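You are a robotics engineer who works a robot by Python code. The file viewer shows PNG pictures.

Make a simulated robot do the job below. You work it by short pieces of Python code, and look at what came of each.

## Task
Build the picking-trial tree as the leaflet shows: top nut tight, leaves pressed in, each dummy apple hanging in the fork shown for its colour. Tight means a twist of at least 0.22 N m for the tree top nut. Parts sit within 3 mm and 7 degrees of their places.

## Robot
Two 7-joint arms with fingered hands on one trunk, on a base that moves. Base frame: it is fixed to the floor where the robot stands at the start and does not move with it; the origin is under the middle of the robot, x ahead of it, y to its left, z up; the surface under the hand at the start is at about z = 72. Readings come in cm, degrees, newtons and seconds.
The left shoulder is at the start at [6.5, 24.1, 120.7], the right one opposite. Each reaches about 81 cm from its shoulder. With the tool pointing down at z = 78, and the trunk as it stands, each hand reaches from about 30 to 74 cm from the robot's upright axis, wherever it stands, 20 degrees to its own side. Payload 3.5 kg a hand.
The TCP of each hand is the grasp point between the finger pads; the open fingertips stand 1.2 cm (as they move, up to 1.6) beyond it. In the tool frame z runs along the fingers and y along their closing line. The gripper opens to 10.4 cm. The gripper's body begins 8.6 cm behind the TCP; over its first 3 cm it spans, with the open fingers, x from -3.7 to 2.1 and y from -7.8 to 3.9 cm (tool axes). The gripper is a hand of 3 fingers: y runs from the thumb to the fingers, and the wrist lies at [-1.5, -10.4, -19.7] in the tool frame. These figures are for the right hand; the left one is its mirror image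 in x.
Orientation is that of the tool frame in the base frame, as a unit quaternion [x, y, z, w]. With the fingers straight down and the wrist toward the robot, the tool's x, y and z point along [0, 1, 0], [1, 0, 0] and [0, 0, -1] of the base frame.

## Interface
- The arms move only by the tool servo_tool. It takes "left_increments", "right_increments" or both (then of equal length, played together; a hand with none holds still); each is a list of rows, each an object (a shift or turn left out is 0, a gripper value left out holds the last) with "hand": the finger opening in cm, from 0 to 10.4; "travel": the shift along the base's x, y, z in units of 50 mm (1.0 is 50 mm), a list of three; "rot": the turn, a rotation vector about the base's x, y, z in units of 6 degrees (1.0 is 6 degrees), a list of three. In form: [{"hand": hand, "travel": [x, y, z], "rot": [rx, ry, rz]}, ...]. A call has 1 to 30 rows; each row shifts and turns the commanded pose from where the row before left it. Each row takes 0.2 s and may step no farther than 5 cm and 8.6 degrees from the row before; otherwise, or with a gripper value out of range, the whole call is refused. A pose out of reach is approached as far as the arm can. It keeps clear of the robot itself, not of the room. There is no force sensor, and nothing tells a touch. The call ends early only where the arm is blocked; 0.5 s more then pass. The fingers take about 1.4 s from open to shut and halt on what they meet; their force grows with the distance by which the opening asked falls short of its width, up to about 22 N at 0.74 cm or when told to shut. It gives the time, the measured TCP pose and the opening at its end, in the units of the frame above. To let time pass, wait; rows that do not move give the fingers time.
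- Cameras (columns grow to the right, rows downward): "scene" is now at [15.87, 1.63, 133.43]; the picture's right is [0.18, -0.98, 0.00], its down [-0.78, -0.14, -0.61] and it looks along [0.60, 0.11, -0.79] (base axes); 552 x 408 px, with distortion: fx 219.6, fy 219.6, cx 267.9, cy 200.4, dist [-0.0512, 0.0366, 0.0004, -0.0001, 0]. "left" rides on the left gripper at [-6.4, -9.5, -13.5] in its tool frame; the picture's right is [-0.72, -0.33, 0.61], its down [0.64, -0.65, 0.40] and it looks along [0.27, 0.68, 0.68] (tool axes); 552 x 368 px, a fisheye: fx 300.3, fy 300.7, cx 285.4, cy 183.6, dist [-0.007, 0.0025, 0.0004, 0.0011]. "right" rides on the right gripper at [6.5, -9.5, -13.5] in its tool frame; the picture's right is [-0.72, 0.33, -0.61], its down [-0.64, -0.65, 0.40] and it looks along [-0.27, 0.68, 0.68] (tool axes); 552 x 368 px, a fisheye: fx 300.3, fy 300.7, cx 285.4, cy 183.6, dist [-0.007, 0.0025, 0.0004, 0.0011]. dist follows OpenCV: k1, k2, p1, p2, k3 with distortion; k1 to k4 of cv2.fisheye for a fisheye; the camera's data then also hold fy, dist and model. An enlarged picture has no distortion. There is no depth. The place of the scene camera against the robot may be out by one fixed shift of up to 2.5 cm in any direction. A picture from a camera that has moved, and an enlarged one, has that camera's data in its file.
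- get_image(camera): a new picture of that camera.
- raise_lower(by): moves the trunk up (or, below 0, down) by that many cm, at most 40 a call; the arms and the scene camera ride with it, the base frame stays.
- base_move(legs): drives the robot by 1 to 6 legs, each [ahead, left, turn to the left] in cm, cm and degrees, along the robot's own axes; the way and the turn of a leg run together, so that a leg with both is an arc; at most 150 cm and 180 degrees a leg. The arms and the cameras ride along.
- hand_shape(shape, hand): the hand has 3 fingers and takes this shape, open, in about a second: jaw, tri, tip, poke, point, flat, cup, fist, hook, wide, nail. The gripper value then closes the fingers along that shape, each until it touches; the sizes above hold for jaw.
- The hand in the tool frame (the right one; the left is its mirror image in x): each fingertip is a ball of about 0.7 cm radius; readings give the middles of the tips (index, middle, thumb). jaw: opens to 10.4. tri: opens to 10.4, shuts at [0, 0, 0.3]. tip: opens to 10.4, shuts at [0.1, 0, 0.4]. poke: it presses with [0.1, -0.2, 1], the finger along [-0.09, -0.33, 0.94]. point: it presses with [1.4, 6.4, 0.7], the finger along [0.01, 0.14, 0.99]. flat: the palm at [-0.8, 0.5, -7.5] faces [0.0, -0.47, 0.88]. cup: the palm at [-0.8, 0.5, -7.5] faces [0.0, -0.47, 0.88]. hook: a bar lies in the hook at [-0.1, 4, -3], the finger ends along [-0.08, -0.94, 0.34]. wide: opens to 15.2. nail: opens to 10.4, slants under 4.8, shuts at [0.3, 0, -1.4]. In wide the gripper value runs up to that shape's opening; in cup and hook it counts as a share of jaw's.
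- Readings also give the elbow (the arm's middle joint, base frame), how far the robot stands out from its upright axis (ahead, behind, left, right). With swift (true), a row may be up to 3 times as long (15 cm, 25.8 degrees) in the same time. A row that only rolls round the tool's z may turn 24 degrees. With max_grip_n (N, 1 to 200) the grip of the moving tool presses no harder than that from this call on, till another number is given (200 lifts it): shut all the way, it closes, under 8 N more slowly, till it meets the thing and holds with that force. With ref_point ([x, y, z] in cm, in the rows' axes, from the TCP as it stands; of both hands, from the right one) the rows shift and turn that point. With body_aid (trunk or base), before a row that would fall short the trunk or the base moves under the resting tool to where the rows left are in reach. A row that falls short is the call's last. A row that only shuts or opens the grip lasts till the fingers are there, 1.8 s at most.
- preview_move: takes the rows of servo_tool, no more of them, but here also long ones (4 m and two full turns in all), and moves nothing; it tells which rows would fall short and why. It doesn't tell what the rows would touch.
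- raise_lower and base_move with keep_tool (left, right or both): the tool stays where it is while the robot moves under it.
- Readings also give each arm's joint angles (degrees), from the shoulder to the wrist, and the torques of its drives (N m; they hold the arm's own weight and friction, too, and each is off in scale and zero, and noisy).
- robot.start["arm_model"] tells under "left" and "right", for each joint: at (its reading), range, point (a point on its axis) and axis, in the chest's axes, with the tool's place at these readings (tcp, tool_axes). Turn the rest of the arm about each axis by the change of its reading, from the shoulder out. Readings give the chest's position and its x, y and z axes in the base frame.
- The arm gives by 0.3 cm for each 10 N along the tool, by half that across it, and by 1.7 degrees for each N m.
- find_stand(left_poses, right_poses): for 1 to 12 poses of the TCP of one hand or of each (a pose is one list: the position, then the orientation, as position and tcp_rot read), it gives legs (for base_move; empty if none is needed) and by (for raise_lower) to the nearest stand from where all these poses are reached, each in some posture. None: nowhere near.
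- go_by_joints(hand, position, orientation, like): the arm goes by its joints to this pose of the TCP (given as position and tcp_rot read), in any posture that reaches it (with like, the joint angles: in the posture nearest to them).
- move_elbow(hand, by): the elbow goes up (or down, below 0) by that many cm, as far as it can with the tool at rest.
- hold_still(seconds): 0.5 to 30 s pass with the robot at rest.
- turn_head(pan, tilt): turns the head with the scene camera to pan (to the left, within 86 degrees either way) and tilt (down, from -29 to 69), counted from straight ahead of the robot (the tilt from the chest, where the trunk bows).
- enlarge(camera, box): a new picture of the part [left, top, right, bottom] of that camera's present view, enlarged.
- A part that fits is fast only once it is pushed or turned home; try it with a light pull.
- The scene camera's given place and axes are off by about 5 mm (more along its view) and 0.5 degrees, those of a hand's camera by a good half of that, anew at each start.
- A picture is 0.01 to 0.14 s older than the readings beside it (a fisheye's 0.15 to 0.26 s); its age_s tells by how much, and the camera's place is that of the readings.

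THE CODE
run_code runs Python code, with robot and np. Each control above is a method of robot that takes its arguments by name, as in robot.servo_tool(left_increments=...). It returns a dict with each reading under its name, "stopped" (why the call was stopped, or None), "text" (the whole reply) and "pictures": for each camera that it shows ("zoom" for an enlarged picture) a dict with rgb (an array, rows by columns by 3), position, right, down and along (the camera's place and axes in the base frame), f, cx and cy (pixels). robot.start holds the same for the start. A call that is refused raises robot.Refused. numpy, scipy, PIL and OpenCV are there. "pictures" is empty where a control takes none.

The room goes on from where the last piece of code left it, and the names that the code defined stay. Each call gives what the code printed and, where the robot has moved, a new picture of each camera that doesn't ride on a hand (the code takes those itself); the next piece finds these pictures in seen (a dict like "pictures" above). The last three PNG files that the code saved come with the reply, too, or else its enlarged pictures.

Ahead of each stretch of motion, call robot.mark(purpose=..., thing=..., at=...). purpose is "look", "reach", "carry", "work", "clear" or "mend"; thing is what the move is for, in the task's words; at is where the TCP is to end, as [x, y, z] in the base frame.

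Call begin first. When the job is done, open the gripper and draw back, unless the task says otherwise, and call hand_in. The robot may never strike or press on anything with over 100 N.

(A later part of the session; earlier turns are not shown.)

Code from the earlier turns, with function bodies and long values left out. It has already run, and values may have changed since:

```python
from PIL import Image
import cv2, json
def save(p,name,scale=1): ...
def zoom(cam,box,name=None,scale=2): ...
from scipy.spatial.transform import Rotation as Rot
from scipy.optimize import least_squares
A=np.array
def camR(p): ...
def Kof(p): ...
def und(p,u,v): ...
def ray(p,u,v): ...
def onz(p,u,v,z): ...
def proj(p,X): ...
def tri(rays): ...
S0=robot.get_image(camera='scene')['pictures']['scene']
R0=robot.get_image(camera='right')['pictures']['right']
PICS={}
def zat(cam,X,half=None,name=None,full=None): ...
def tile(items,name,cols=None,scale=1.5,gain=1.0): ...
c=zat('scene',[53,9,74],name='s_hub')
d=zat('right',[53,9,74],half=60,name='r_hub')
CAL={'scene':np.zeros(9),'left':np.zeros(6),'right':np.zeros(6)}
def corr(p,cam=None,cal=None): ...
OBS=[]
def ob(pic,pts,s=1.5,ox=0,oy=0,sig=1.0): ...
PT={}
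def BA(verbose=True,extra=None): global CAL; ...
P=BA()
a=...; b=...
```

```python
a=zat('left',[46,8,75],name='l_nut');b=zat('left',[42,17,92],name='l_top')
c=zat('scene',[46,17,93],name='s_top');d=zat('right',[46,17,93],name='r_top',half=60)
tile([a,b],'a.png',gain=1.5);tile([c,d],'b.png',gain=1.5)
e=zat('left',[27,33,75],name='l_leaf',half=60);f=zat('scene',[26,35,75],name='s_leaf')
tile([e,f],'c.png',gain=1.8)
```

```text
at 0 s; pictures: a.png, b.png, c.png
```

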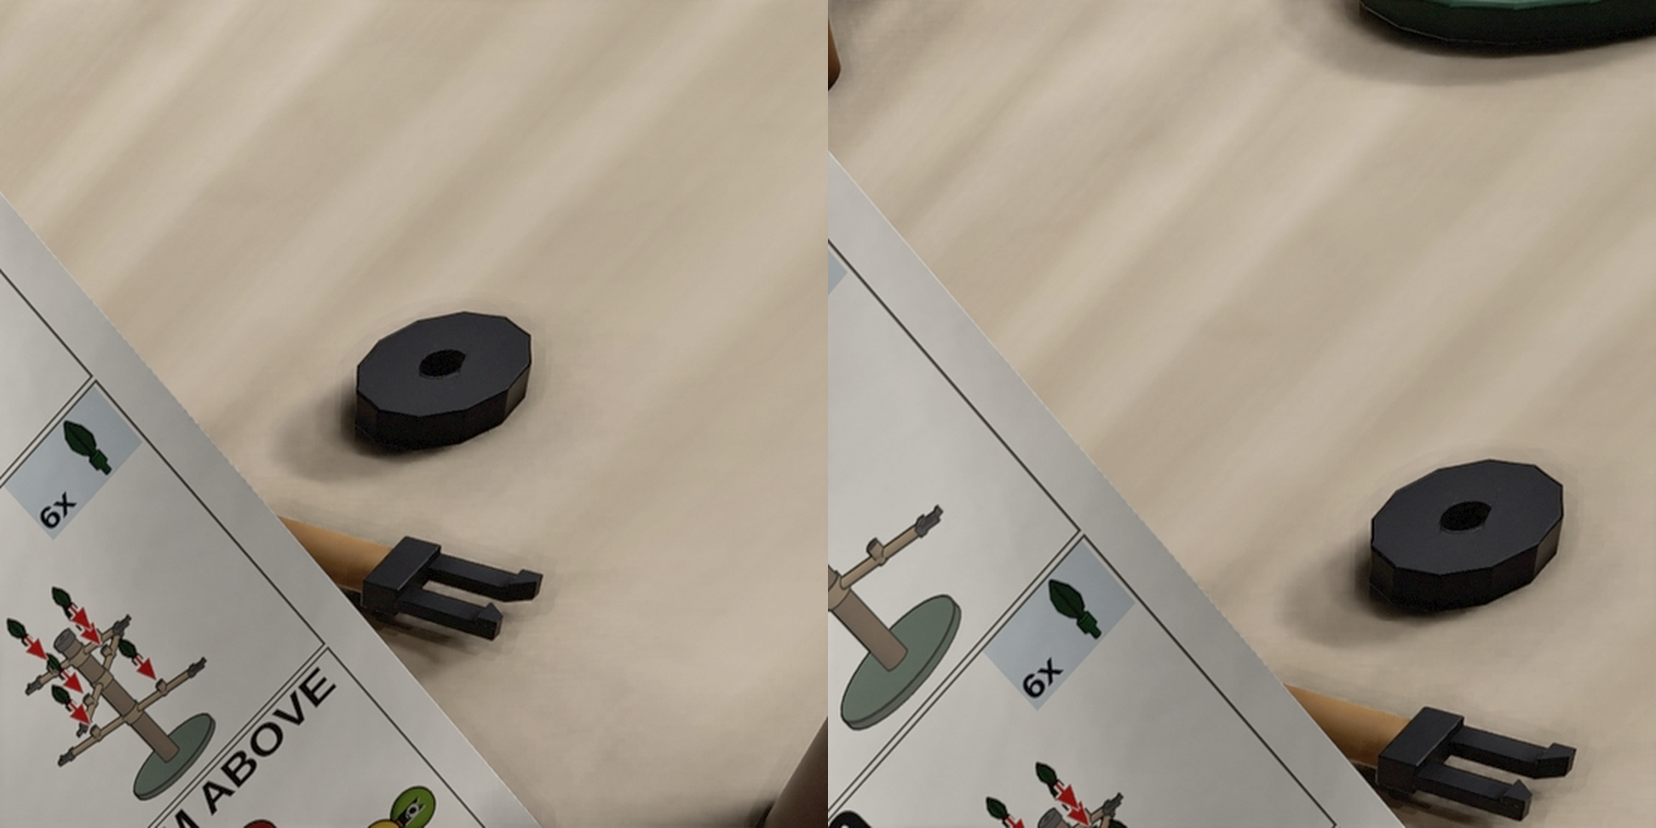

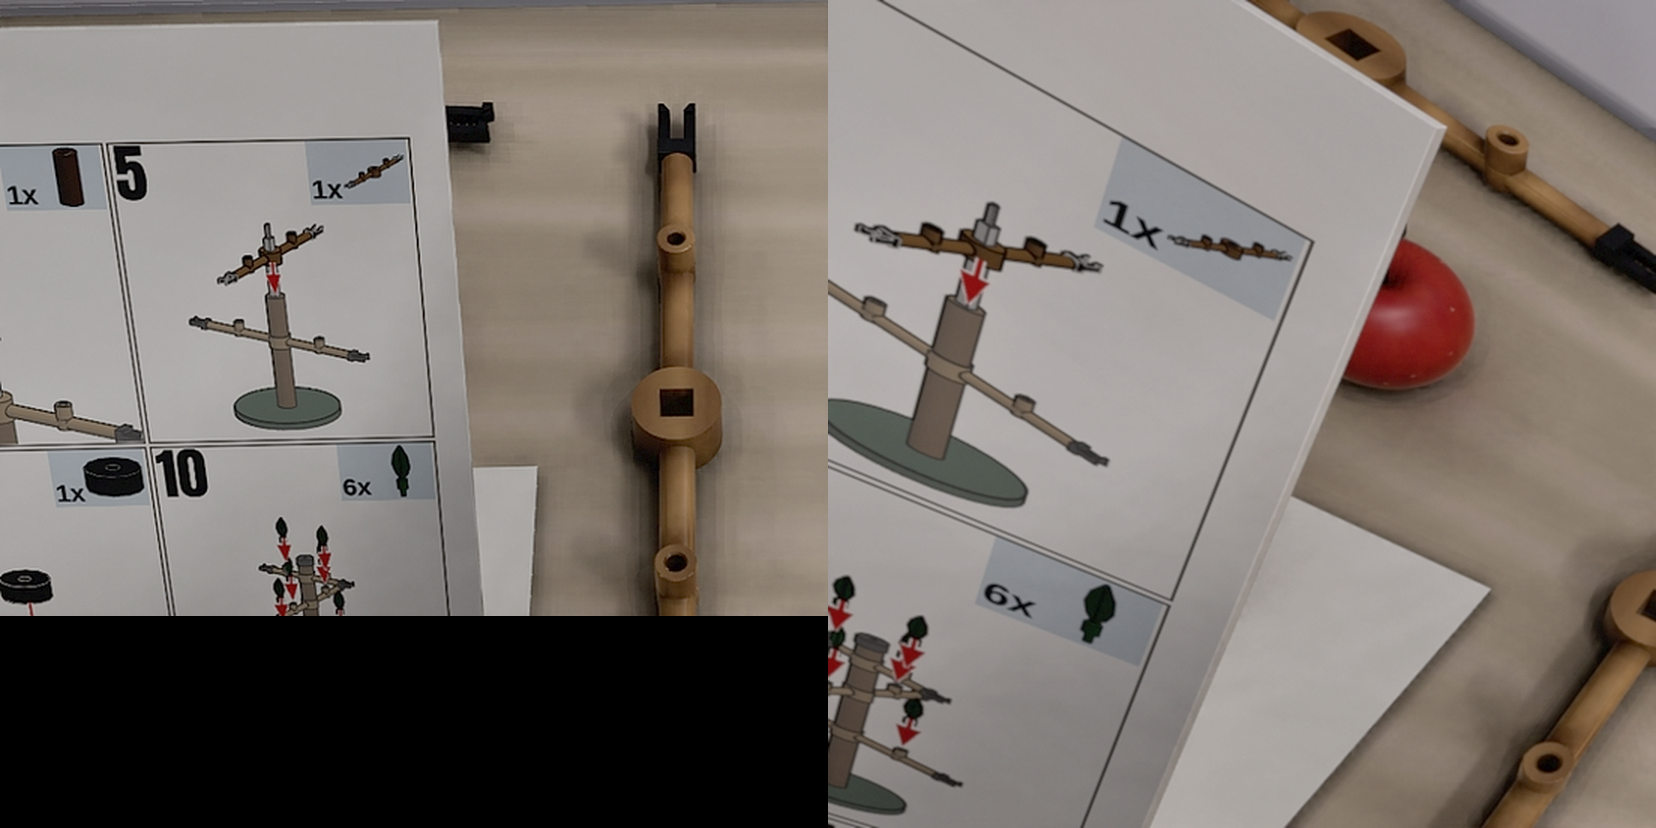

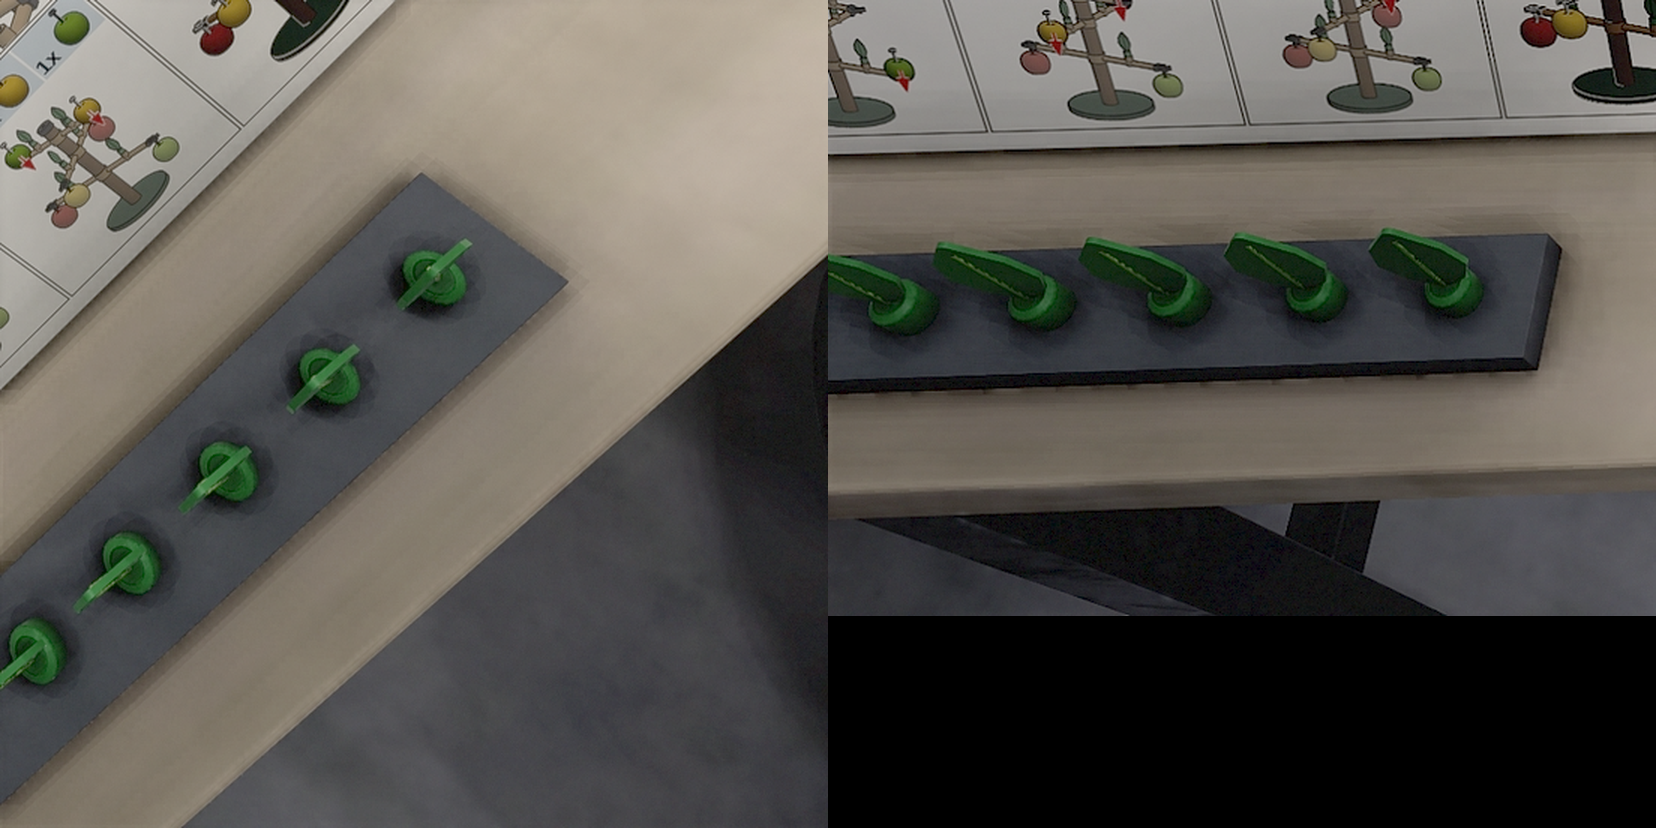

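```python
ob('l_nut',dict(nut=(442,363),fkR=(406,536),fkL=(362,581),g10=(95,380),g10b=(141,440),g10c=(53,540)))
ob('l_top',dict(g10=(1084,535),g10b=(1134,602),g10c=(1038,710)),ox=828)
ob('s_top',dict(lfTR=(437,21),g5=(410,138),g10=(435,442),g10b=(437,499),g10c=(342,502),foot=(537,466),sock2=(676,239),g5b=(312,205)))
ob('r_top',dict(lfTR=(1441,127),g5=(1313,242),g10=(1169,606),g10b=(1141,666),g10c=(975,604),foot=(1491,590),g5b=(1094,225)),ox=828)
ob('l_leaf',dict(rkB=(421,173),rkF=(568,282),gb1=(241,127),gb2=(69,299)))
ob('s_leaf',dict(rkB=(1547,234),rkF=(1524,358),gb1=(1502,118),gb2=(1246,124)),ox=828)
P=BA()
for k,v in P.items(): print(k,v)
for a,b in(('slTL','slTR'),('slTR','slBR'),('hTL','hTR'),('hTR','hBR'),('fkL','fkR')): print(a,b,np.linalg.norm(P[a]-P[b]))
```

```text
scene [ 0.13  0.34 -0.31 -0.07  0.07 -0.07 -0.79  0.55 -0.22] +- [0.28 0.21 0.23 0.38 0.38 0.62 0.58 0.47 0.59]
left [-0.   -0.07 -0.01 -0.01 -0.03 -0.05] +- [0.23 0.2  0.21 0.18 0.21 0.18]
right [-0.1  -0.12  0.07 -0.02 -0.01  0.05] +- [0.18 0.23 0.2  0.2  0.17 0.19]
rms 0.29602670628366146
fkL [43.92 11.08 74.12]
fkR [44.2   9.6  74.18]
foot [54.63 18.01 72.45]
g10 [44.34 16.84 88.59]
g10b [43.49 16.74 87.04]
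g10c [42.91 19.31 87.04]
g5 [48.49 17.66 96.32]
g5b [47.12 20.18 94.72]
gb1 [32.62 30.61 73.58]
gb2 [30.97 38.46 73.52]
hBL [56.59 13.65 74.08]
hBR [57.05 12.45 73.75]
hTL [57.69 13.9  74.25]
hTR [57.91 12.67 74.33]
lfBR [35.84 14.05 72.75]
lfTR [50.33 17.14 98.8 ]
nut [47.74  4.95 73.94]
rkB [29.41 27.62 73.85]
rkF [25.96 26.86 73.73]
shF [32.91  3.38 73.41]
slBL [32.43 10.61 83.41]
slBR [32.85  9.42 83.32]
slTL [33.62 11.01 83.56]
slTR [34.01  9.86 83.46]
sock [49.78 11.56 75.2 ]
slTL slTR 1.2152243653213632
slTR slBR 1.2494919895089667
hTL hTR 1.257147156934971
hTR hBR 1.058829794496229
fkL fkR 1.506531995223047
at 0 s; pictures: none, as the robot has not moved
```

```python
AM=robot.start['arm_model']
ST=dict(robot.start)
def unit(v): v=A(v,float); return v/np.linalg.norm(v)
def rotm(a,deg):
    t=np.radians(deg);K=A([[0,-a[2],a[1]],[a[2],0,-a[0]],[-a[1],a[0],0]]);return np.eye(3)+np.sin(t)*K+(1-np.cos(t))*K@K
MD={}
for h in AM:
    m=AM[h]; T=A(m['tool_axes']).T; U,_,Vt=np.linalg.svd(T)
    MD[h]=dict(at=A(m['at']),rng=A(m['range']),pt=A(m['point']),ax=A([unit(a) for a in m['axis']]),tcp=A(m['tcp']),T=U@Vt)
def chest(st=None):
    st=st or ST; C=A(st['chest axes']).T; U,_,Vt=np.linalg.svd(C); return A(st['chest position'],float),U@Vt
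def fk(h,q,ch=None):
    m=MD[h]; c,C=ch or chest(); R=C.copy(); t=c.copy(); pts=[];axs=[]
    for i in range(7):
        pts.append(R@m['pt'][i]+t); axs.append(R@m['ax'][i])
        Ri=rotm(m['ax'][i],q[i]-m['at'][i]); t=t+R@(m['pt'][i]-Ri@m['pt'][i]); R=R@Ri
    return R@m['tcp']+t,R@m['T'],A(pts),A(axs)
for h in MD:
    p,R,pts,axs=fk(h,ST[h+'_joint angles']); print(h,p,ST[h+'_position']); print(R); print(pts)
    print('upper',np.linalg.norm(pts[3]-pts[1]),'fore',np.linalg.norm(pts[5]-pts[3]),'wrist in tool',(pts[5]-p)@R,(pts[6]-p)@R,axs[6]@R)
def ik(h,P,Rt,q0,ch=None,it=60):
    m=MD[h]; q=np.clip(A(q0,float),m['rng'][:,0]+1,m['rng'][:,1]-1)
    for k in range(it):
        p,R,pts,axs=fk(h,q,ch)
        e=np.r_[P-p,20*Rot.from_matrix(Rt@R.T).as_rotvec()]
        if np.linalg.norm(e)<0.02: break
        J=np.vstack([np.cross(axs,p-pts).T,20*axs.T]); w=np.ones(7)
        for _ in range(3):
            Jw=J*w; dq=np.degrees(w*(Jw.T@np.linalg.solve(Jw@Jw.T+1.0*np.eye(6),e)))
            bad=((q+dq<m['rng'][:,0]+.5)&(dq<0)&(q<m['rng'][:,0]+1))|((q+dq>m['rng'][:,1]-.5)&(dq>0)&(q>m['rng'][:,1]-1))
            if not bad.any(): break
            w[bad]=0
        dq*=min(1,15/max(abs(dq).max(),1e-9)); q=np.clip(q+dq,m['rng'][:,0]+.5,m['rng'][:,1]-.5)
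    return q,np.linalg.norm(e)
def ori(az,beta,tilt=0):
    """tool z at azimuth az, beta below horizontal; y horizontal. for the right hand y is to the right of az (index up)"""
    a=np.radians(az);b=np.radians(beta)
    z=A([np.cos(a)*np.cos(b),np.sin(a)*np.cos(b),-np.sin(b)]); y=A([np.sin(a),-np.cos(a),0]); x=np.cross(y,z)
    return np.stack([x,y,z],1)@rotm([1,0,0],tilt)
def oriL(az,beta,tilt=0):
    a=np.radians(az);b=np.radians(beta)
    z=A([np.cos(a)*np.cos(b),np.sin(a)*np.cos(b),-np.sin(b)]); y=-A([np.sin(a),-np.cos(a),0]); x=np.cross(y,z)
    return np.stack([x,y,z],1)@rotm([1,0,0],tilt)
def pose(h,st=None):
    st=st or ST; return A(st[h+'_position'],float),Rot.from_quat(st[h+'_tcp_rot']).as_matrix()
def P7(p,R): return [float(x) for x in np.r_[p,Rot.from_matrix(R).as_quat()]]
def sols(h,P,R,ch=None,n=25,show=True):
    m=MD[h]; rs=np.random.RandomState(0); out=[]
    for k in range(n):
        q0=ST[h+'_joint angles'] if k==0 else rs.uniform(m['rng'][:,0],m['rng'][:,1])
        q,e=ik(h,A(P,float),R,q0,ch)
        if e<0.1:
            mg=min((q-m['rng'][:,0]).min(),(m['rng'][:,1]-q).min()); out.append((k,q,mg,fk(h,q,ch)[2]))
    if show:
        for k,q,mg,pts in out[:8]: print('  ',k,q.round(0),'margin',round(mg),'elbow',pts[3].round(0),'wrist',pts[5].round(0))
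    return out
for az in(60,100):
  for b in(35,50):
    print(az,b,'pick');sols('right',[33.2,10.2,79],ori(az,b),n=8)
    print(az,b,'top');sols('right',[62,-17,111],ori(az,b),n=8)
```

```text
left [ 35.68  36.54 100.69] [35.71, 36.61, 100.78]
[[ 0.  1. -0.]
 [ 1. -0. -0.]
 [-0. -0. -1.]]
[[  6.41  17.24 120.72]
 [  6.41  23.94 120.72]
 [  5.65  30.86 114.94]
 [  6.48  47.94 102.22]
 [ 13.84  46.17 107.73]
 [ 25.3   38.08 120.44]
 [ 28.59  38.06 116.04]]
upper 30.298061128207344 fore 27.986364401184066 wrist in tool [  1.52 -10.44 -19.73] [  1.51  -7.14 -15.33] [-0.  -0.6 -0.8]
right [ 47.22  -0.51 101.76] [47.38, -0.45, 101.76]
[[-0.  1. -0.]
 [ 1.  0. -0.]
 [-0. -0. -1.]]
[[  6.41 -17.46 120.72]
 [  6.41 -24.16 120.72]
 [ 14.84 -26.32 118.25]
 [ 35.4  -28.71 113.16]
 [ 37.76 -19.95 115.49]
 [ 36.8   -2.02 121.49]
 [ 40.1   -2.02 117.09]]
upper 30.300280572694582 fore 27.991846945247453 wrist in tool [ -1.51 -10.44 -19.72] [ -1.51  -7.13 -15.32] [-0.   0.6  0.8]
60 35 pick
   2 [  46.    6. -114.  101.  -30.  -90.  168.] margin 4 elbow [ 24. -25.  96.] wrist [16.  1. 89.]
   4 [-30. -22. -30. 101. -55. -15.  88.] margin 0 elbow [ -8. -11.  98.] wrist [16.  1. 89.]
   5 [  63.   -5. -133.  101.  -11.  -97. -171.] margin 1 elbow [ 30. -19. 102.] wrist [16.  1. 89.]
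   7 [-30. -22. -30. 101. -55. -15.  88.] margin 0 elbow [ -8. -11.  98.] wrist [16.  1. 89.]
60 35 top
   0 [  61.   45.  -41.  110. -141.   63.  -80.] margin 23 elbow [ 26. -44. 109.] wrist [ 44. -27. 121.]
   1 [  49.   26.  -17.  110. -148.   76. -100.] margin 16 elbow [ 27. -37. 102.] wrist [ 44. -27. 121.]
   2 [ 70.  50. -53. 110.  41. -58. 107.] margin 34 elbow [ 26. -46. 112.] wrist [ 44. -27. 121.]
   4 [ 46.  11.  -4. 110.  24. -84.  66.] margin 31 elbow [ 27. -30.  99.] wrist [ 44. -27. 121.]
   6 [-48. 134.  45. 110.  30. -30. 159.] margin 13 elbow [ 26. -45. 132.] wrist [ 44. -27. 121.]
   7 [ 51. -21.  23. 110.   2. -92.  31.] margin 2 elbow [ 28. -14. 102.] wrist [ 44. -27. 121.]
60 50 pick
   0 [  76.  -15. -136.  103. -163.   95.   10.] margin 1 elbow [ 32. -14. 109.] wrist [17.  3. 93.]
   5 [  75.  -14. -135.  103.   15.  -96. -172.] margin 0 elbow [ 32. -15. 108.] wrist [17.  3. 93.]
   7 [-23. -19. -41. 103. -58. -43.  87.] margin 4 elbow [ -6. -13.  95.] wrist [17.  3. 93.]
60 50 top
   0 [  72.   40.  -46.  105. -138.   79.  -88.] margin 26 elbow [ 29. -42. 112.] wrist [ 46. -24. 125.]
   1 [  63.   32.  -33.  105. -144.   86.  -97.] margin 20 elbow [ 30. -39. 108.] wrist [ 46. -24. 125.]
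   2 [-38. 146.  35. 105.  59. -29. 138.] margin 0 elbow [ 26. -39. 138.] wrist [ 46. -24. 125.]
   6 [-39. 145.  38. 105.  59. -31. 136.] margin 2 elbow [ 27. -40. 137.] wrist [ 46. -24. 125.]
   7 [ 57. -22.  19. 105. -12. -99.  26.] margin 1 elbow [ 30. -14. 105.] wrist [ 46. -24. 125.]
100 35 pick
   0 [   7.   15.  -50.  104. -160.   30. -124.] margin 4 elbow [  8. -30.  91.] wrist [26. -8. 89.]
   1 [ -11.   -9.  -23.  104. -145.   45. -172.] margin 0 elbow [ -0. -19.  92.] wrist [26. -8. 89.]
   4 [-15. -22. -12. 104.  35. -54.  -8.] margin 0 elbow [ -1. -12.  94.] wrist [26. -8. 89.]
   5 [  78.    8. -140.  104.  -35.  -53. -171.] margin 1 elbow [ 34. -27. 109.] wrist [26. -8. 89.]
   6 [  81.    4. -144.  104.  -34.  -56. -165.] margin 3 elbow [ 35. -25. 110.] wrist [26. -8. 89.]
   7 [-14. -20. -14. 104.  35. -53.  -6.] margin 3 elbow [ -1. -13.  94.] wrist [26. -8. 89.]
100 35 top
   0 [  70.   39.  -39.   75.  -83.   63. -153.] margin 19 elbow [ 29. -42. 111.] wrist [ 55. -36. 121.]
   1 [  61.   20.   -6.   75. -110.   84. -155.] margin 17 elbow [ 31. -34. 106.] wrist [ 55. -36. 121.]
   2 [ 118.   45. -125.   75.   -7.   34.  172.] margin 0 elbow [ 29. -44. 127.] wrist [ 55. -36. 121.]
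   3 [ 90. -22.  77.  75. 164. 111. 156.] margin 0 elbow [ 35. -16. 118.] wrist [ 55. -36. 121.]
   4 [ 64.  32. -24.  75.  86. -72.  28.] margin 43 elbow [ 30. -39. 109.] wrist [ 55. -36. 121.]
   5 [  98.   49.  -91.   75.  -44.   41. -166.] margin 6 elbow [ 28. -45. 121.] wrist [ 55. -36. 121.]
   7 [  99.  -22.   92.   75.  -31. -107.  -33.] margin 1 elbow [ 35. -15. 122.] wrist [ 55. -36. 121.]
100 50 pick
   4 [-14. -18. -24. 109.  10. -54.   9.] margin 5 elbow [ -1. -14.  93.] wrist [25. -5. 93.]
   7 [-14. -19. -23. 109.  10. -54.   8.] margin 4 elbow [ -1. -13.  94.] wrist [25. -5. 93.]
100 50 top
   0 [  76.   39.  -44.   78.  -95.   68. -148.] margin 24 elbow [ 30. -42. 114.] wrist [ 54. -32. 125.]
   1 [  66.   24.  -16.   78. -115.   86. -153.] margin 19 elbow [ 32. -36. 109.] wrist [ 54. -32. 125.]
   2 [-48. 144.  37.  78.  -5.  30. 171.] margin 1 elbow [ 29. -40. 133.] wrist [ 54. -32. 125.]
   4 [ 72.  35. -35.  78.  79. -73.  31.] margin 42 elbow [ 31. -40. 112.] wrist [ 54. -32. 125.]
   5 [ 111.   46. -104.   78.  -55.   40. -158.] margin 14 elbow [ 29. -44. 126.] wrist [ 54. -32. 125.]
   6 [-61. 136.  62.  78. 138. -35.  15.] margin 5 elbow [ 29. -43. 128.] wrist [ 54. -32. 125.]
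   7 [  82.  -22.   56.   78.  -13. -110.  -21.] margin 1 elbow [ 35. -15. 115.] wrist [ 54. -32. 125.]
at 0 s; pictures: none, as the robot has not moved
```

```python
def rows_between(p0,R0,p1,R1,n=None,step=3.0,astep=6.0):
    rv=Rot.from_matrix(R1@R0.T).as_rotvec(); d=A(p1,float)-p0
    n=n or max(1,int(np.ceil(max(np.linalg.norm(d)/step,np.degrees(np.linalg.norm(rv))/astep))))
    return [dict(travel=[float(x) for x in d/n/5],rot=[float(x) for x in np.degrees(rv)/n/6]) for _ in range(n)]
def prev(h,wps,full=False,**kw):
    p,R=pose(h); rows=[]
    for P,Rt in wps:
        rows+=rows_between(p,R,P,Rt,n=1); p,R=A(P,float),Rt
    r=robot.preview_move(**{h+'_increments':rows},**kw)
    return r if full else r['text']
SL=A([33.2,10.2,79.])
for az,b in((75,55),(90,55),(105,55),(120,55),(90,40),(105,40)):
    R=ori(az,b)
    print(az,b,prev('right',[(SL-R[:,2]*8,R),(SL,R),(SL+[0,0,8],R),([62,-17,112],ori(az-7,b)),([62,-17,80],ori(az-7,b))]))
r=prev('right',[(SL-R[:,2]*8,R)],full=True);print(r)
```

```text
75 55 right hand would fall short: row 1, 2, 3, 4 (row 1: the arm would meet the robot's body; short by 5.4 cm and 9.0 degrees; another posture of the arm reaches the last pose; with body_aid the robot looks for a place from which the rows are in reach)
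right fingertips at the last pose, as now bent (base frame): [[67.5, -18.5, 80.1], [67.1, -19.8, 79.0], [56.5, -14.7, 79.8]]
90 55 right hand would fall short: row 1, 2, 3, 4 (row 1: joint 5 at its end (1 is at the shoulder); short by 4.3 cm and 6.0 degrees; another posture of the arm reaches the last pose; with body_aid the robot looks for a place from which the rows are in reach)
right fingertips at the last pose, as now bent (base frame): [[67.7, -17.0, 80.1], [67.7, -18.4, 79.0], [56.1, -16.1, 79.8]]
105 55 right hand would fall short: row 1, 2, 3, 5 (row 1: joint 5 at its end (1 is at the shoulder); short by 2.4 cm and 4.0 degrees; another posture of the arm reaches the last pose; with body_aid the robot looks for a place from which the rows are in reach)
right fingertips at the last pose, as now bent (base frame): [[67.6, -15.5, 80.1], [67.8, -16.8, 79.0], [56.0, -17.7, 79.8]]
120 55 right hand would fall short: row 5 (row 5: joint 7 at its end (1 is at the shoulder); short by 22.2 cm and 0.0 degrees; another posture of the arm reaches the last pose; with body_aid the robot looks for a place from which the rows are in reach)
right fingertips at the last pose, as now bent (base frame): [[67.0, -14.1, 80.1], [67.6, -15.3, 79.0], [56.4, -19.2, 79.8]]
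90 40 right hand would fall short: row 1, 2, 3, 4 (row 1: joint 5 at its end (1 is at the shoulder); short by 8.6 cm and 19.0 degrees; another posture of the arm reaches the last pose; with body_aid the robot looks for a place from which the rows are in reach)
right fingertips at the last pose, as now bent (base frame): [[67.7, -17.1, 80.3], [67.7, -18.1, 78.9], [56.1, -16.1, 79.9]]
105 40 right hand would fall short: row 5 (row 5: joint 7 at its end (1 is at the shoulder); short by 10.4 cm and 0.0 degrees; another posture of the arm reaches the last pose; with body_aid the robot looks for a place from which the rows are in reach)
right fingertips at the last pose, as now bent (base frame): [[67.6, -15.6, 80.3], [67.8, -16.5, 78.9], [56.0, -17.6, 79.9]]
{'stopped': None, 'text': 'every row is in reach\nright fingertips at the last pose, as now bent (base frame): [[40.1, 6.4, 84.4], [40.5, 5.4, 83.0], [29.0, 2.9, 84.0]]', 'every row is in reach': '', 'right fingertips at the last pose, as now bent (base frame)': [[40.1, 6.4, 84.4], [40.5, 5.4, 83.0], [29.0, 2.9, 84.0]], 'pictures': {}}
at 0 s; pictures: scene
```

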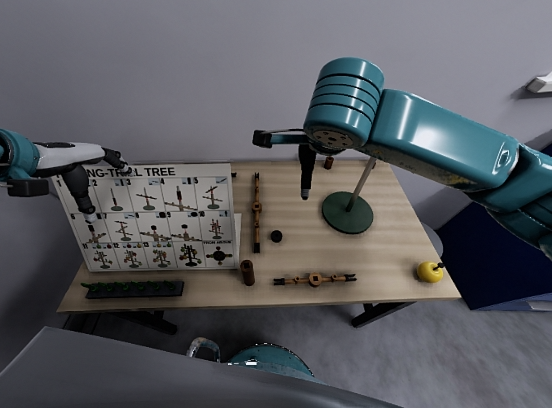

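```python
TZ=72.3
def hand_spheres(h,p,R,gap=10.4):
    s=1 if h=='right' else -1; g=gap/2+.7; L=[]
    for a,b,r in(((.6,g,.3),(.6,max(g,3.2)+.3,-4),1.0),((-1.1,g,.4),(-1.5,max(g,3.2)+.3,-4),1.0),((.6,max(g,3.2)+.3,-4),(.6,2.5,-9),1.3),((-1.5,max(g,3.2)+.3,-4),(-1.5,2.5,-9),1.3),((0,-g,.2),(0,-max(g,3.5),-5),1.1),((0,-max(g,3.5),-5),(0,-4,-10),1.7),((-.8,1,-10),(-.8,-4.5,-11),2.9),((-1.5,-4.5,-12),(-1.5,-7.1,-15.3),4.0),((-1.5,-7.1,-15.3),(-1.5,-10.4,-19.7),5.2),((6.5,-9.5,-13.5),(6.5,-10.5,-14.5),2.3),((6.5,-10,-14),(0,-7,-15),1.5)):
        for t in np.linspace(0,1,4):
            c=A(a)*(1-t)+A(b)*t; c[0]*=s; L.append(np.r_[p+R@c,r])
    return A(L)
def arm_spheres(h,q,ch=None,gap=10.4):
    p,R,pts,_=fk(h,q,ch); L=list(hand_spheres(h,p,R,gap))
    for t in np.linspace(0,1,8): L.append(np.r_[pts[5]*(1-t)+pts[3]*t,5.2]); L.append(np.r_[pts[1]*(1-t)+pts[3]*t,6.0])
    return A(L)
def dseg(X,a,b):
    a=A(a,float);b=A(b,float);t=np.clip((X-a)@(b-a)/((b-a)@(b-a)),0,1);return np.linalg.norm(X-a-np.outer(t,b-a),axis=1)
LF0=A([35.84,14.05,72.6]);LFv=A([50.33,17.14,98.8])-LF0;LFu=A([-8.55,41.1,0.]);LFv=LFv-LFu*(LFv@LFu)/(LFu@LFu)
def drect(X,o,u,v):
    a=np.clip((X-o)@u/(u@u),0,1);b=np.clip((X-o)@v/(v@v),0,1);return np.linalg.norm(X-o-np.outer(a,u)-np.outer(b,v),axis=1)
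CAPS={'post':([62,-17,73],[62,-17,105],1.0),'sleeveL':([33.2,10.2,73],[33.2,10.2,82],1.6)}
WALLn=unit([0.978,0.209,0]);WALLd=WALLn@A([81.5,25.15,0])
def clear(S,skip=()):
    X=S[:,:3];r=S[:,3];o={}
    o['leaflet']=(drect(X,LF0,LFu,LFv)-r).min()
    m=(X@WALLn>WALLd-55-r); o['table']=(X[m,2]-r[m]-TZ).min() if m.any() else 99
    o['wall']=(WALLd-X@WALLn-r).min()
    for k,(a,b,rr) in CAPS.items(): o[k]=(dseg(X,a,b)-r-rr).min()
    return {k:round(float(v),1) for k,v in o.items() if k not in skip}
def jpath(h,q0,q1,ch=None,gap=10.4,show=False):
    best={};Ps=[]
    for t in np.linspace(0,1,25):
        q=A(q0)*(1-t)+A(q1)*t; c=clear(arm_spheres(h,q,ch,gap)); Ps.append(fk(h,q,ch)[0])
        for k in c: best[k]=min(best.get(k,99),c[k])
    Ps=A(Ps)
    if show: print(Ps[::3].round(0))
    return best,round(dseg(Ps,Ps[0],Ps[-1]).max(),1),round(Ps[:,2].min(),1)
q0=ST['right_joint angles']
for P_,az,b in(([36,2,90],105,50),([38,-2,94],105,45),([38,0,92],115,40)):
    print(P_,az,b)
    for seed in([7,15,-50,104,20,-30,56],[30,25,-70,104,0,-30,90],[40,30,-70,104,-20,-30,100],[-5,0,-30,104,20,-50,20]):
        q,e=ik('right',A(P_,float),ori(az,b),seed); print(q.round(0),round(e,2),jpath('right',q0,q),fk('right',q)[2][3].round(0))
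```

```text
[36, 2, 90] 105 50
[ 20.  26. -44. 129.  28. -64.  57.] 0.0 ({'leaflet': 8.1, 'table': 15.7, 'wall': 31.4, 'post': 15.0, 'sleeveL': 10.0}, np.float64(27.8), np.float64(90.0)) [ 15. -35.  94.]
[ 46.  39. -74. 129.  24. -52.  87.] 0.0 ({'leaflet': 8.9, 'table': 15.7, 'wall': 31.4, 'post': 15.0, 'sleeveL': 9.9}, np.float64(23.6), np.float64(90.0)) [ 23. -41. 102.]
[ 55.  41. -83. 129.  21. -49.  95.] 0.0 ({'leaflet': 9.0, 'table': 15.7, 'wall': 31.4, 'post': 15.0, 'sleeveL': 9.8}, np.float64(22.4), np.float64(90.0)) [ 25. -42. 104.]
[  3.   2. -24. 129.  25. -79.  28.] 0.0 ({'leaflet': 7.9, 'table': 15.7, 'wall': 29.9, 'post': 15.0, 'sleeveL': 10.0}, np.float64(33.2), np.float64(90.0)) [  7. -24.  90.]
[38, -2, 94] 105 45
[ 25.  36. -39. 131.  44. -59.  59.] 0.0 ({'leaflet': 8.9, 'table': 19.6, 'wall': 31.4, 'post': 15.0, 'sleeveL': 14.1}, np.float64(26.6), np.float64(94.0)) [ 16. -40.  97.]
[ 53.  50. -73. 131.  36. -42.  85.] 0.0 ({'leaflet': 10.1, 'table': 19.6, 'wall': 31.4, 'post': 15.0, 'sleeveL': 12.0}, np.float64(21.9), np.float64(94.0)) [ 22. -46. 106.]
[ 63.  51. -83. 131.  32. -38.  94.] 0.0 ({'leaflet': 10.4, 'table': 19.6, 'wall': 31.4, 'post': 15.0, 'sleeveL': 11.3}, np.float64(20.5), np.float64(94.0)) [ 24. -46. 109.]
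[  9.   7. -15. 131.  39. -83.  31.] 0.0 ({'leaflet': 8.1, 'table': 19.6, 'wall': 28.6, 'post': 12.4, 'sleeveL': 15.4}, np.float64(33.8), np.float64(94.0)) [ 10. -27.  91.]
[38, 0, 92] 115 40
[ 34.  39. -51. 120.  61. -45.  47.] 0.0 ({'leaflet': 9.6, 'table': 17.6, 'wall': 31.4, 'post': 15.0, 'sleeveL': 12.7}, np.float64(24.5), np.float64(92.0)) [ 19. -41.  99.]
[ 67.  48. -90. 120.  51. -22.  74.] 0.0 ({'leaflet': 10.5, 'table': 17.6, 'wall': 31.4, 'post': 15.0, 'sleeveL': 10.1}, np.float64(19.9), np.float64(92.0)) [ 26. -45. 109.]
[  76.   47. -101.  120.   42.  -17.   88.] 0.0 ({'leaflet': 10.6, 'table': 17.6, 'wall': 31.4, 'post': 15.0, 'sleeveL': 9.7}, np.float64(17.9), np.float64(92.0)) [ 27. -44. 112.]
[ 13.  10. -18. 120.  53. -76.  24.] 0.0 ({'leaflet': 8.2, 'table': 17.6, 'wall': 26.4, 'post': 12.3, 'sleeveL': 13.2}, np.float64(31.4), np.float64(92.0)) [ 12. -29.  91.]
at 0 s; pictures: none, as the robot has not moved
```

```python
a=zoom('scene',[60,280,440,408],'a.png')
R0=robot.get_image(camera='right')['pictures']['right']
b=zoom('right',[0,300,100,368]); c=zoom('left',[480,230,552,368])
tile([b,c],'b.png',gain=1.6)
for u,v in((262,343),(230,362),(310,378),(200,338),(250,362)):
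    print((u,v),[onz(corr(S0,'scene'),u,v,z).round(0) for z in(20,30,60,72)])
for p in ([83.5,-11,78],[83,-3,78],[70,36,74],[64,58,76]):
    for az,b in((60,50),(20,50)):
        r=robot.find_stand(right_poses=[P7(p,ori(az,b))]) if p[1]<10 else robot.find_stand(left_poses=[P7(p,oriL(-az,b))])
        print(p,az,b,r['text'])
```

```text
(262, 343) [array([23.,  5., 20.]), array([23.,  5., 30.]), array([20.,  4., 60.]), array([20.,  4., 72.])]
(230, 362) [array([14., 17., 20.]), array([14., 16., 30.]), array([15., 12., 60.]), array([15., 10., 72.])]
(310, 378) [array([ 15., -16.,  20.]), array([ 15., -14.,  30.]), array([ 15., -10.,  60.]), array([15., -8., 72.])]
(200, 338) [array([20., 33., 20.]), array([20., 30., 30.]), array([18., 22., 60.]), array([18., 19., 72.])]
(250, 362) [array([16.,  9., 20.]), array([16.,  8., 30.]), array([16.,  7., 60.]), array([15.,  6., 72.])]
[83.5, -11, 78] 60 50 legs: [[7.5, 0.0, 0.0]]
by: -20.0
[83.5, -11, 78] 20 50 legs: [[0.0, 0.0, 15.0]]
by: -30.0
[83, -3, 78] 60 50 legs: [[0.0, 0.0, 15.0]]
by: -30.0
[83, -3, 78] 20 50 legs: [[7.5, 0.0, 0.0], [0.0, 0.0, 15.0]]
by: -20.0
[70, 36, 74] 60 50 legs: []
by: -20.0
[70, 36, 74] 20 50 legs: []
by: -20.0
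[64, 58, 76] 60 50 legs: [[7.5, 15.0, 0.0]]
by: -10.0
[64, 58, 76] 20 50 legs: []
by: -20.0
at 0 s; pictures: scene, a.png, b.png
```

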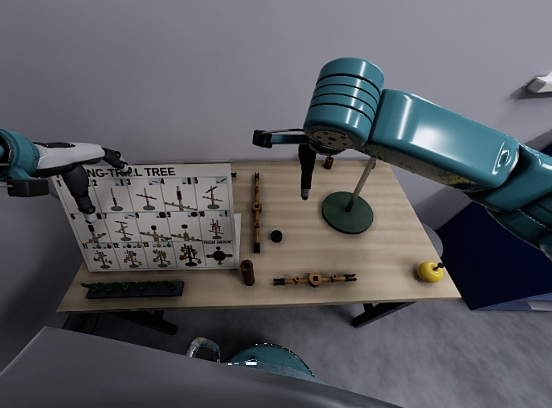

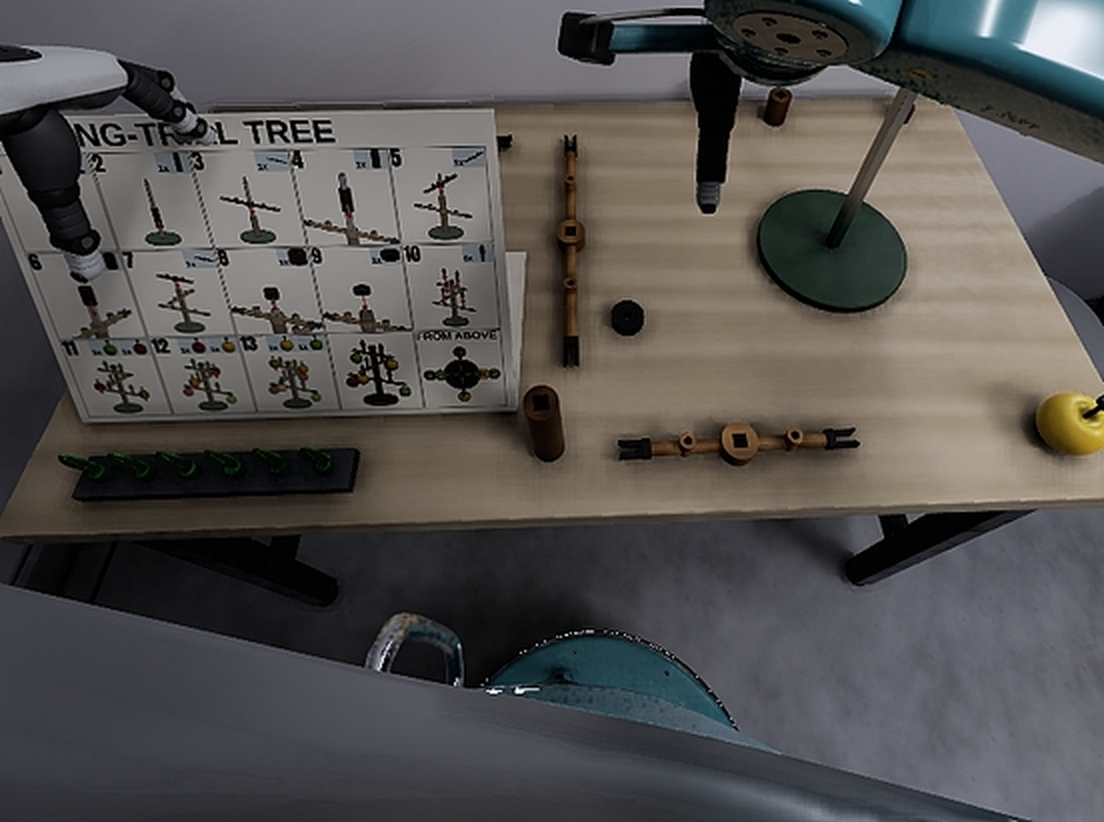

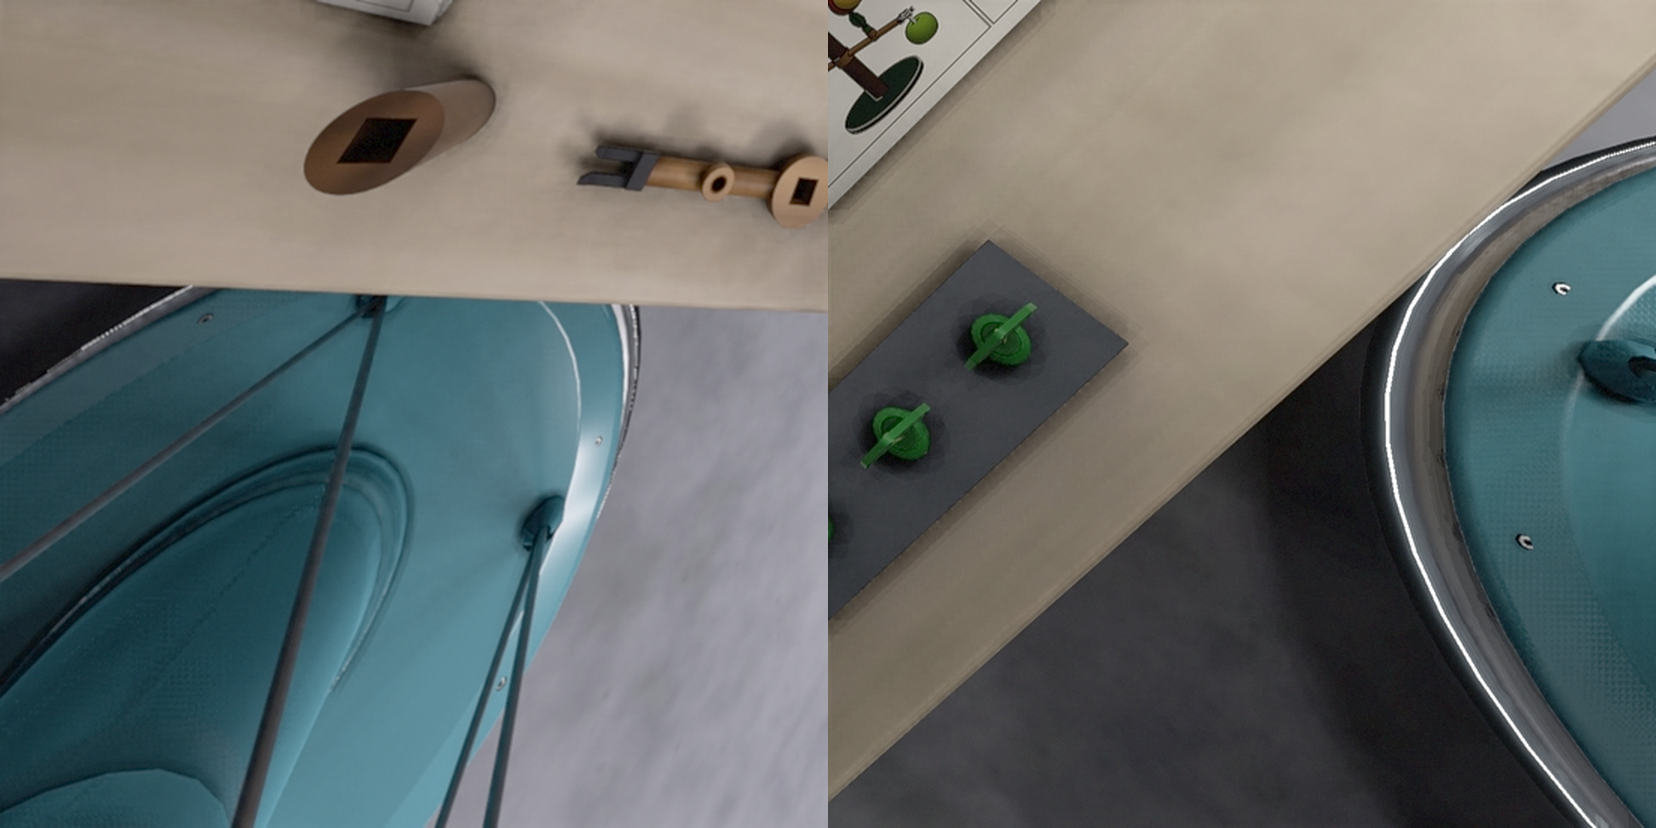

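```python
def upd(r,show=True):
    for k,v in r.items():
        if k not in('pictures','text'): ST[k]=v
    if r.get('stopped'): print('STOPPED:',r['stopped']); print(r['text'])
    return r
def st(h):
    p,R=pose(h); print(h,'p',p,'z',R[:,2],'y',R[:,1],'gap',ST[h+'_finger_gap'],'q',A(ST[h+'_joint angles']).round(0),'elbow',A(ST[h+'_elbow']).round(0),'t',ST['t'])
Pp=A([37,1,91.]);Rp=ori(108,46)
q,e=ik('right',Pp,Rp,[72,47,-97,122,45,-22,82]);print(q,e,jpath('right',ST['right_joint angles'],q,show=True))
robot.mark(purpose='reach',thing='long trunk sleeve',at=[33.2,10.2,78.8])
r=upd(robot.go_by_joints(hand='right',position=P7(Pp,Rp)[:3],orientation=P7(Pp,Rp)[3:],like=[float(x) for x in q]))
print(r['text'])
```

```text
[[ 47.  -1. 102.]
 [ 40.   5.  99.]
 [ 33.   9. 101.]
 [ 29.  12. 105.]
 [ 31.  12. 109.]
 [ 35.  11. 109.]
 [ 38.   9. 105.]
 [ 39.   6.  98.]
 [ 37.   1.  91.]]
[ 60.52  44.86 -86.33 126.75  27.41 -38.07  93.76] 0.0003771374772309264 ({'leaflet': 9.8, 'table': 16.6, 'wall': 31.4, 'post': 15.0, 'sleeveL': 10.5}, np.float64(20.6), np.float64(91.0))
t: 4.1
left_position: [35.71, 36.62, 100.77]
left_tcp_rot: [0.707, 0.707, 0.0, 0.0]
left_finger_gap: 10.36
left_shape: jaw
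left_fingertips: [[-0.61, 5.76, 0.28], [1.03, 5.91, 0.41], [-0.02, -5.86, 0.18]]
left_joint angles: [-0.3, 49.9, 30.0, 143.8, 56.7, -100.0, 25.8]
left_joint torques: [3.94, 7.77, 3.43, 1.82, -0.25, 0.54, 0.01]
left_elbow: [6.79, 48.09, 102.23]
right_position: [37.04, 0.99, 91.0]
right_tcp_rot: [0.544, 0.751, 0.221, -0.303]
right_finger_gap: 10.4
right_shape: jaw
right_fingertips: [[0.59, 5.74, 0.3], [-1.08, 5.87, 0.42], [0.02, -5.86, 0.13]]
right_joint angles: [57.7, 45.0, -83.1, 126.9, 29.1, -38.9, 90.3]
right_joint torques: [9.82, 1.05, 4.91, 3.54, -0.22, 0.73, 0.02]
right_elbow: [24.61, -43.32, 105.85]
trunk travel left (down, up): [-30.4, 45.0]
robot x, y, heading: [-0.01, 0.2, 0.0]
stands out: [45.5, 24.0, 55.7, 49.7]
chest position: [4.44, -0.1, 120.94]
chest axes: [[0.9922, 0.0, -0.1247], [0.0, 1.0, -0.0001], [0.1247, 0.0001, 0.9922]]
head pan, tilt: [10.2, 52.2]
at 4 s; pictures: scene
```

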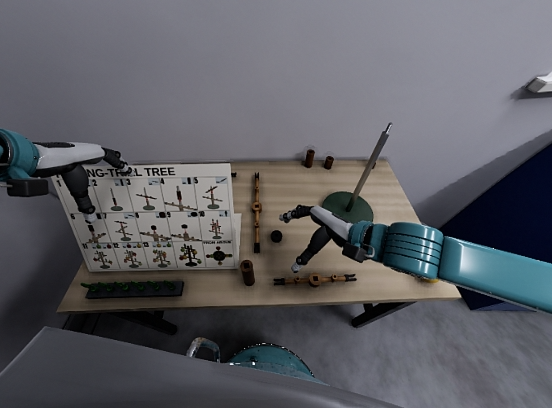

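```python
def full(cam,name=None):
    p=robot.get_image(camera=cam)['pictures'][cam]; p['cam']=cam
    if cam=='scene': p['heading']=ST['robot x, y, heading'][2]
    if name: PICS[name]=p
    return p
R1=full('right');save(R1,'a.png',2)
a=zat('scene',[61.5,-16.8,101],name='s_post1');b=zat('scene',[83,-10,76],name='s_far1')
tile([a,b],'b.png',gain=1.4)
c=zat('right',[33.2,10.2,79],name='r2_sl',half=70);d=zat('right',[50,11,74],name='r2_hub',half=70)
tile([c,d],'c.png',gain=1.4)
```

```text
at 4 s; pictures: a.png, b.png, c.png
```

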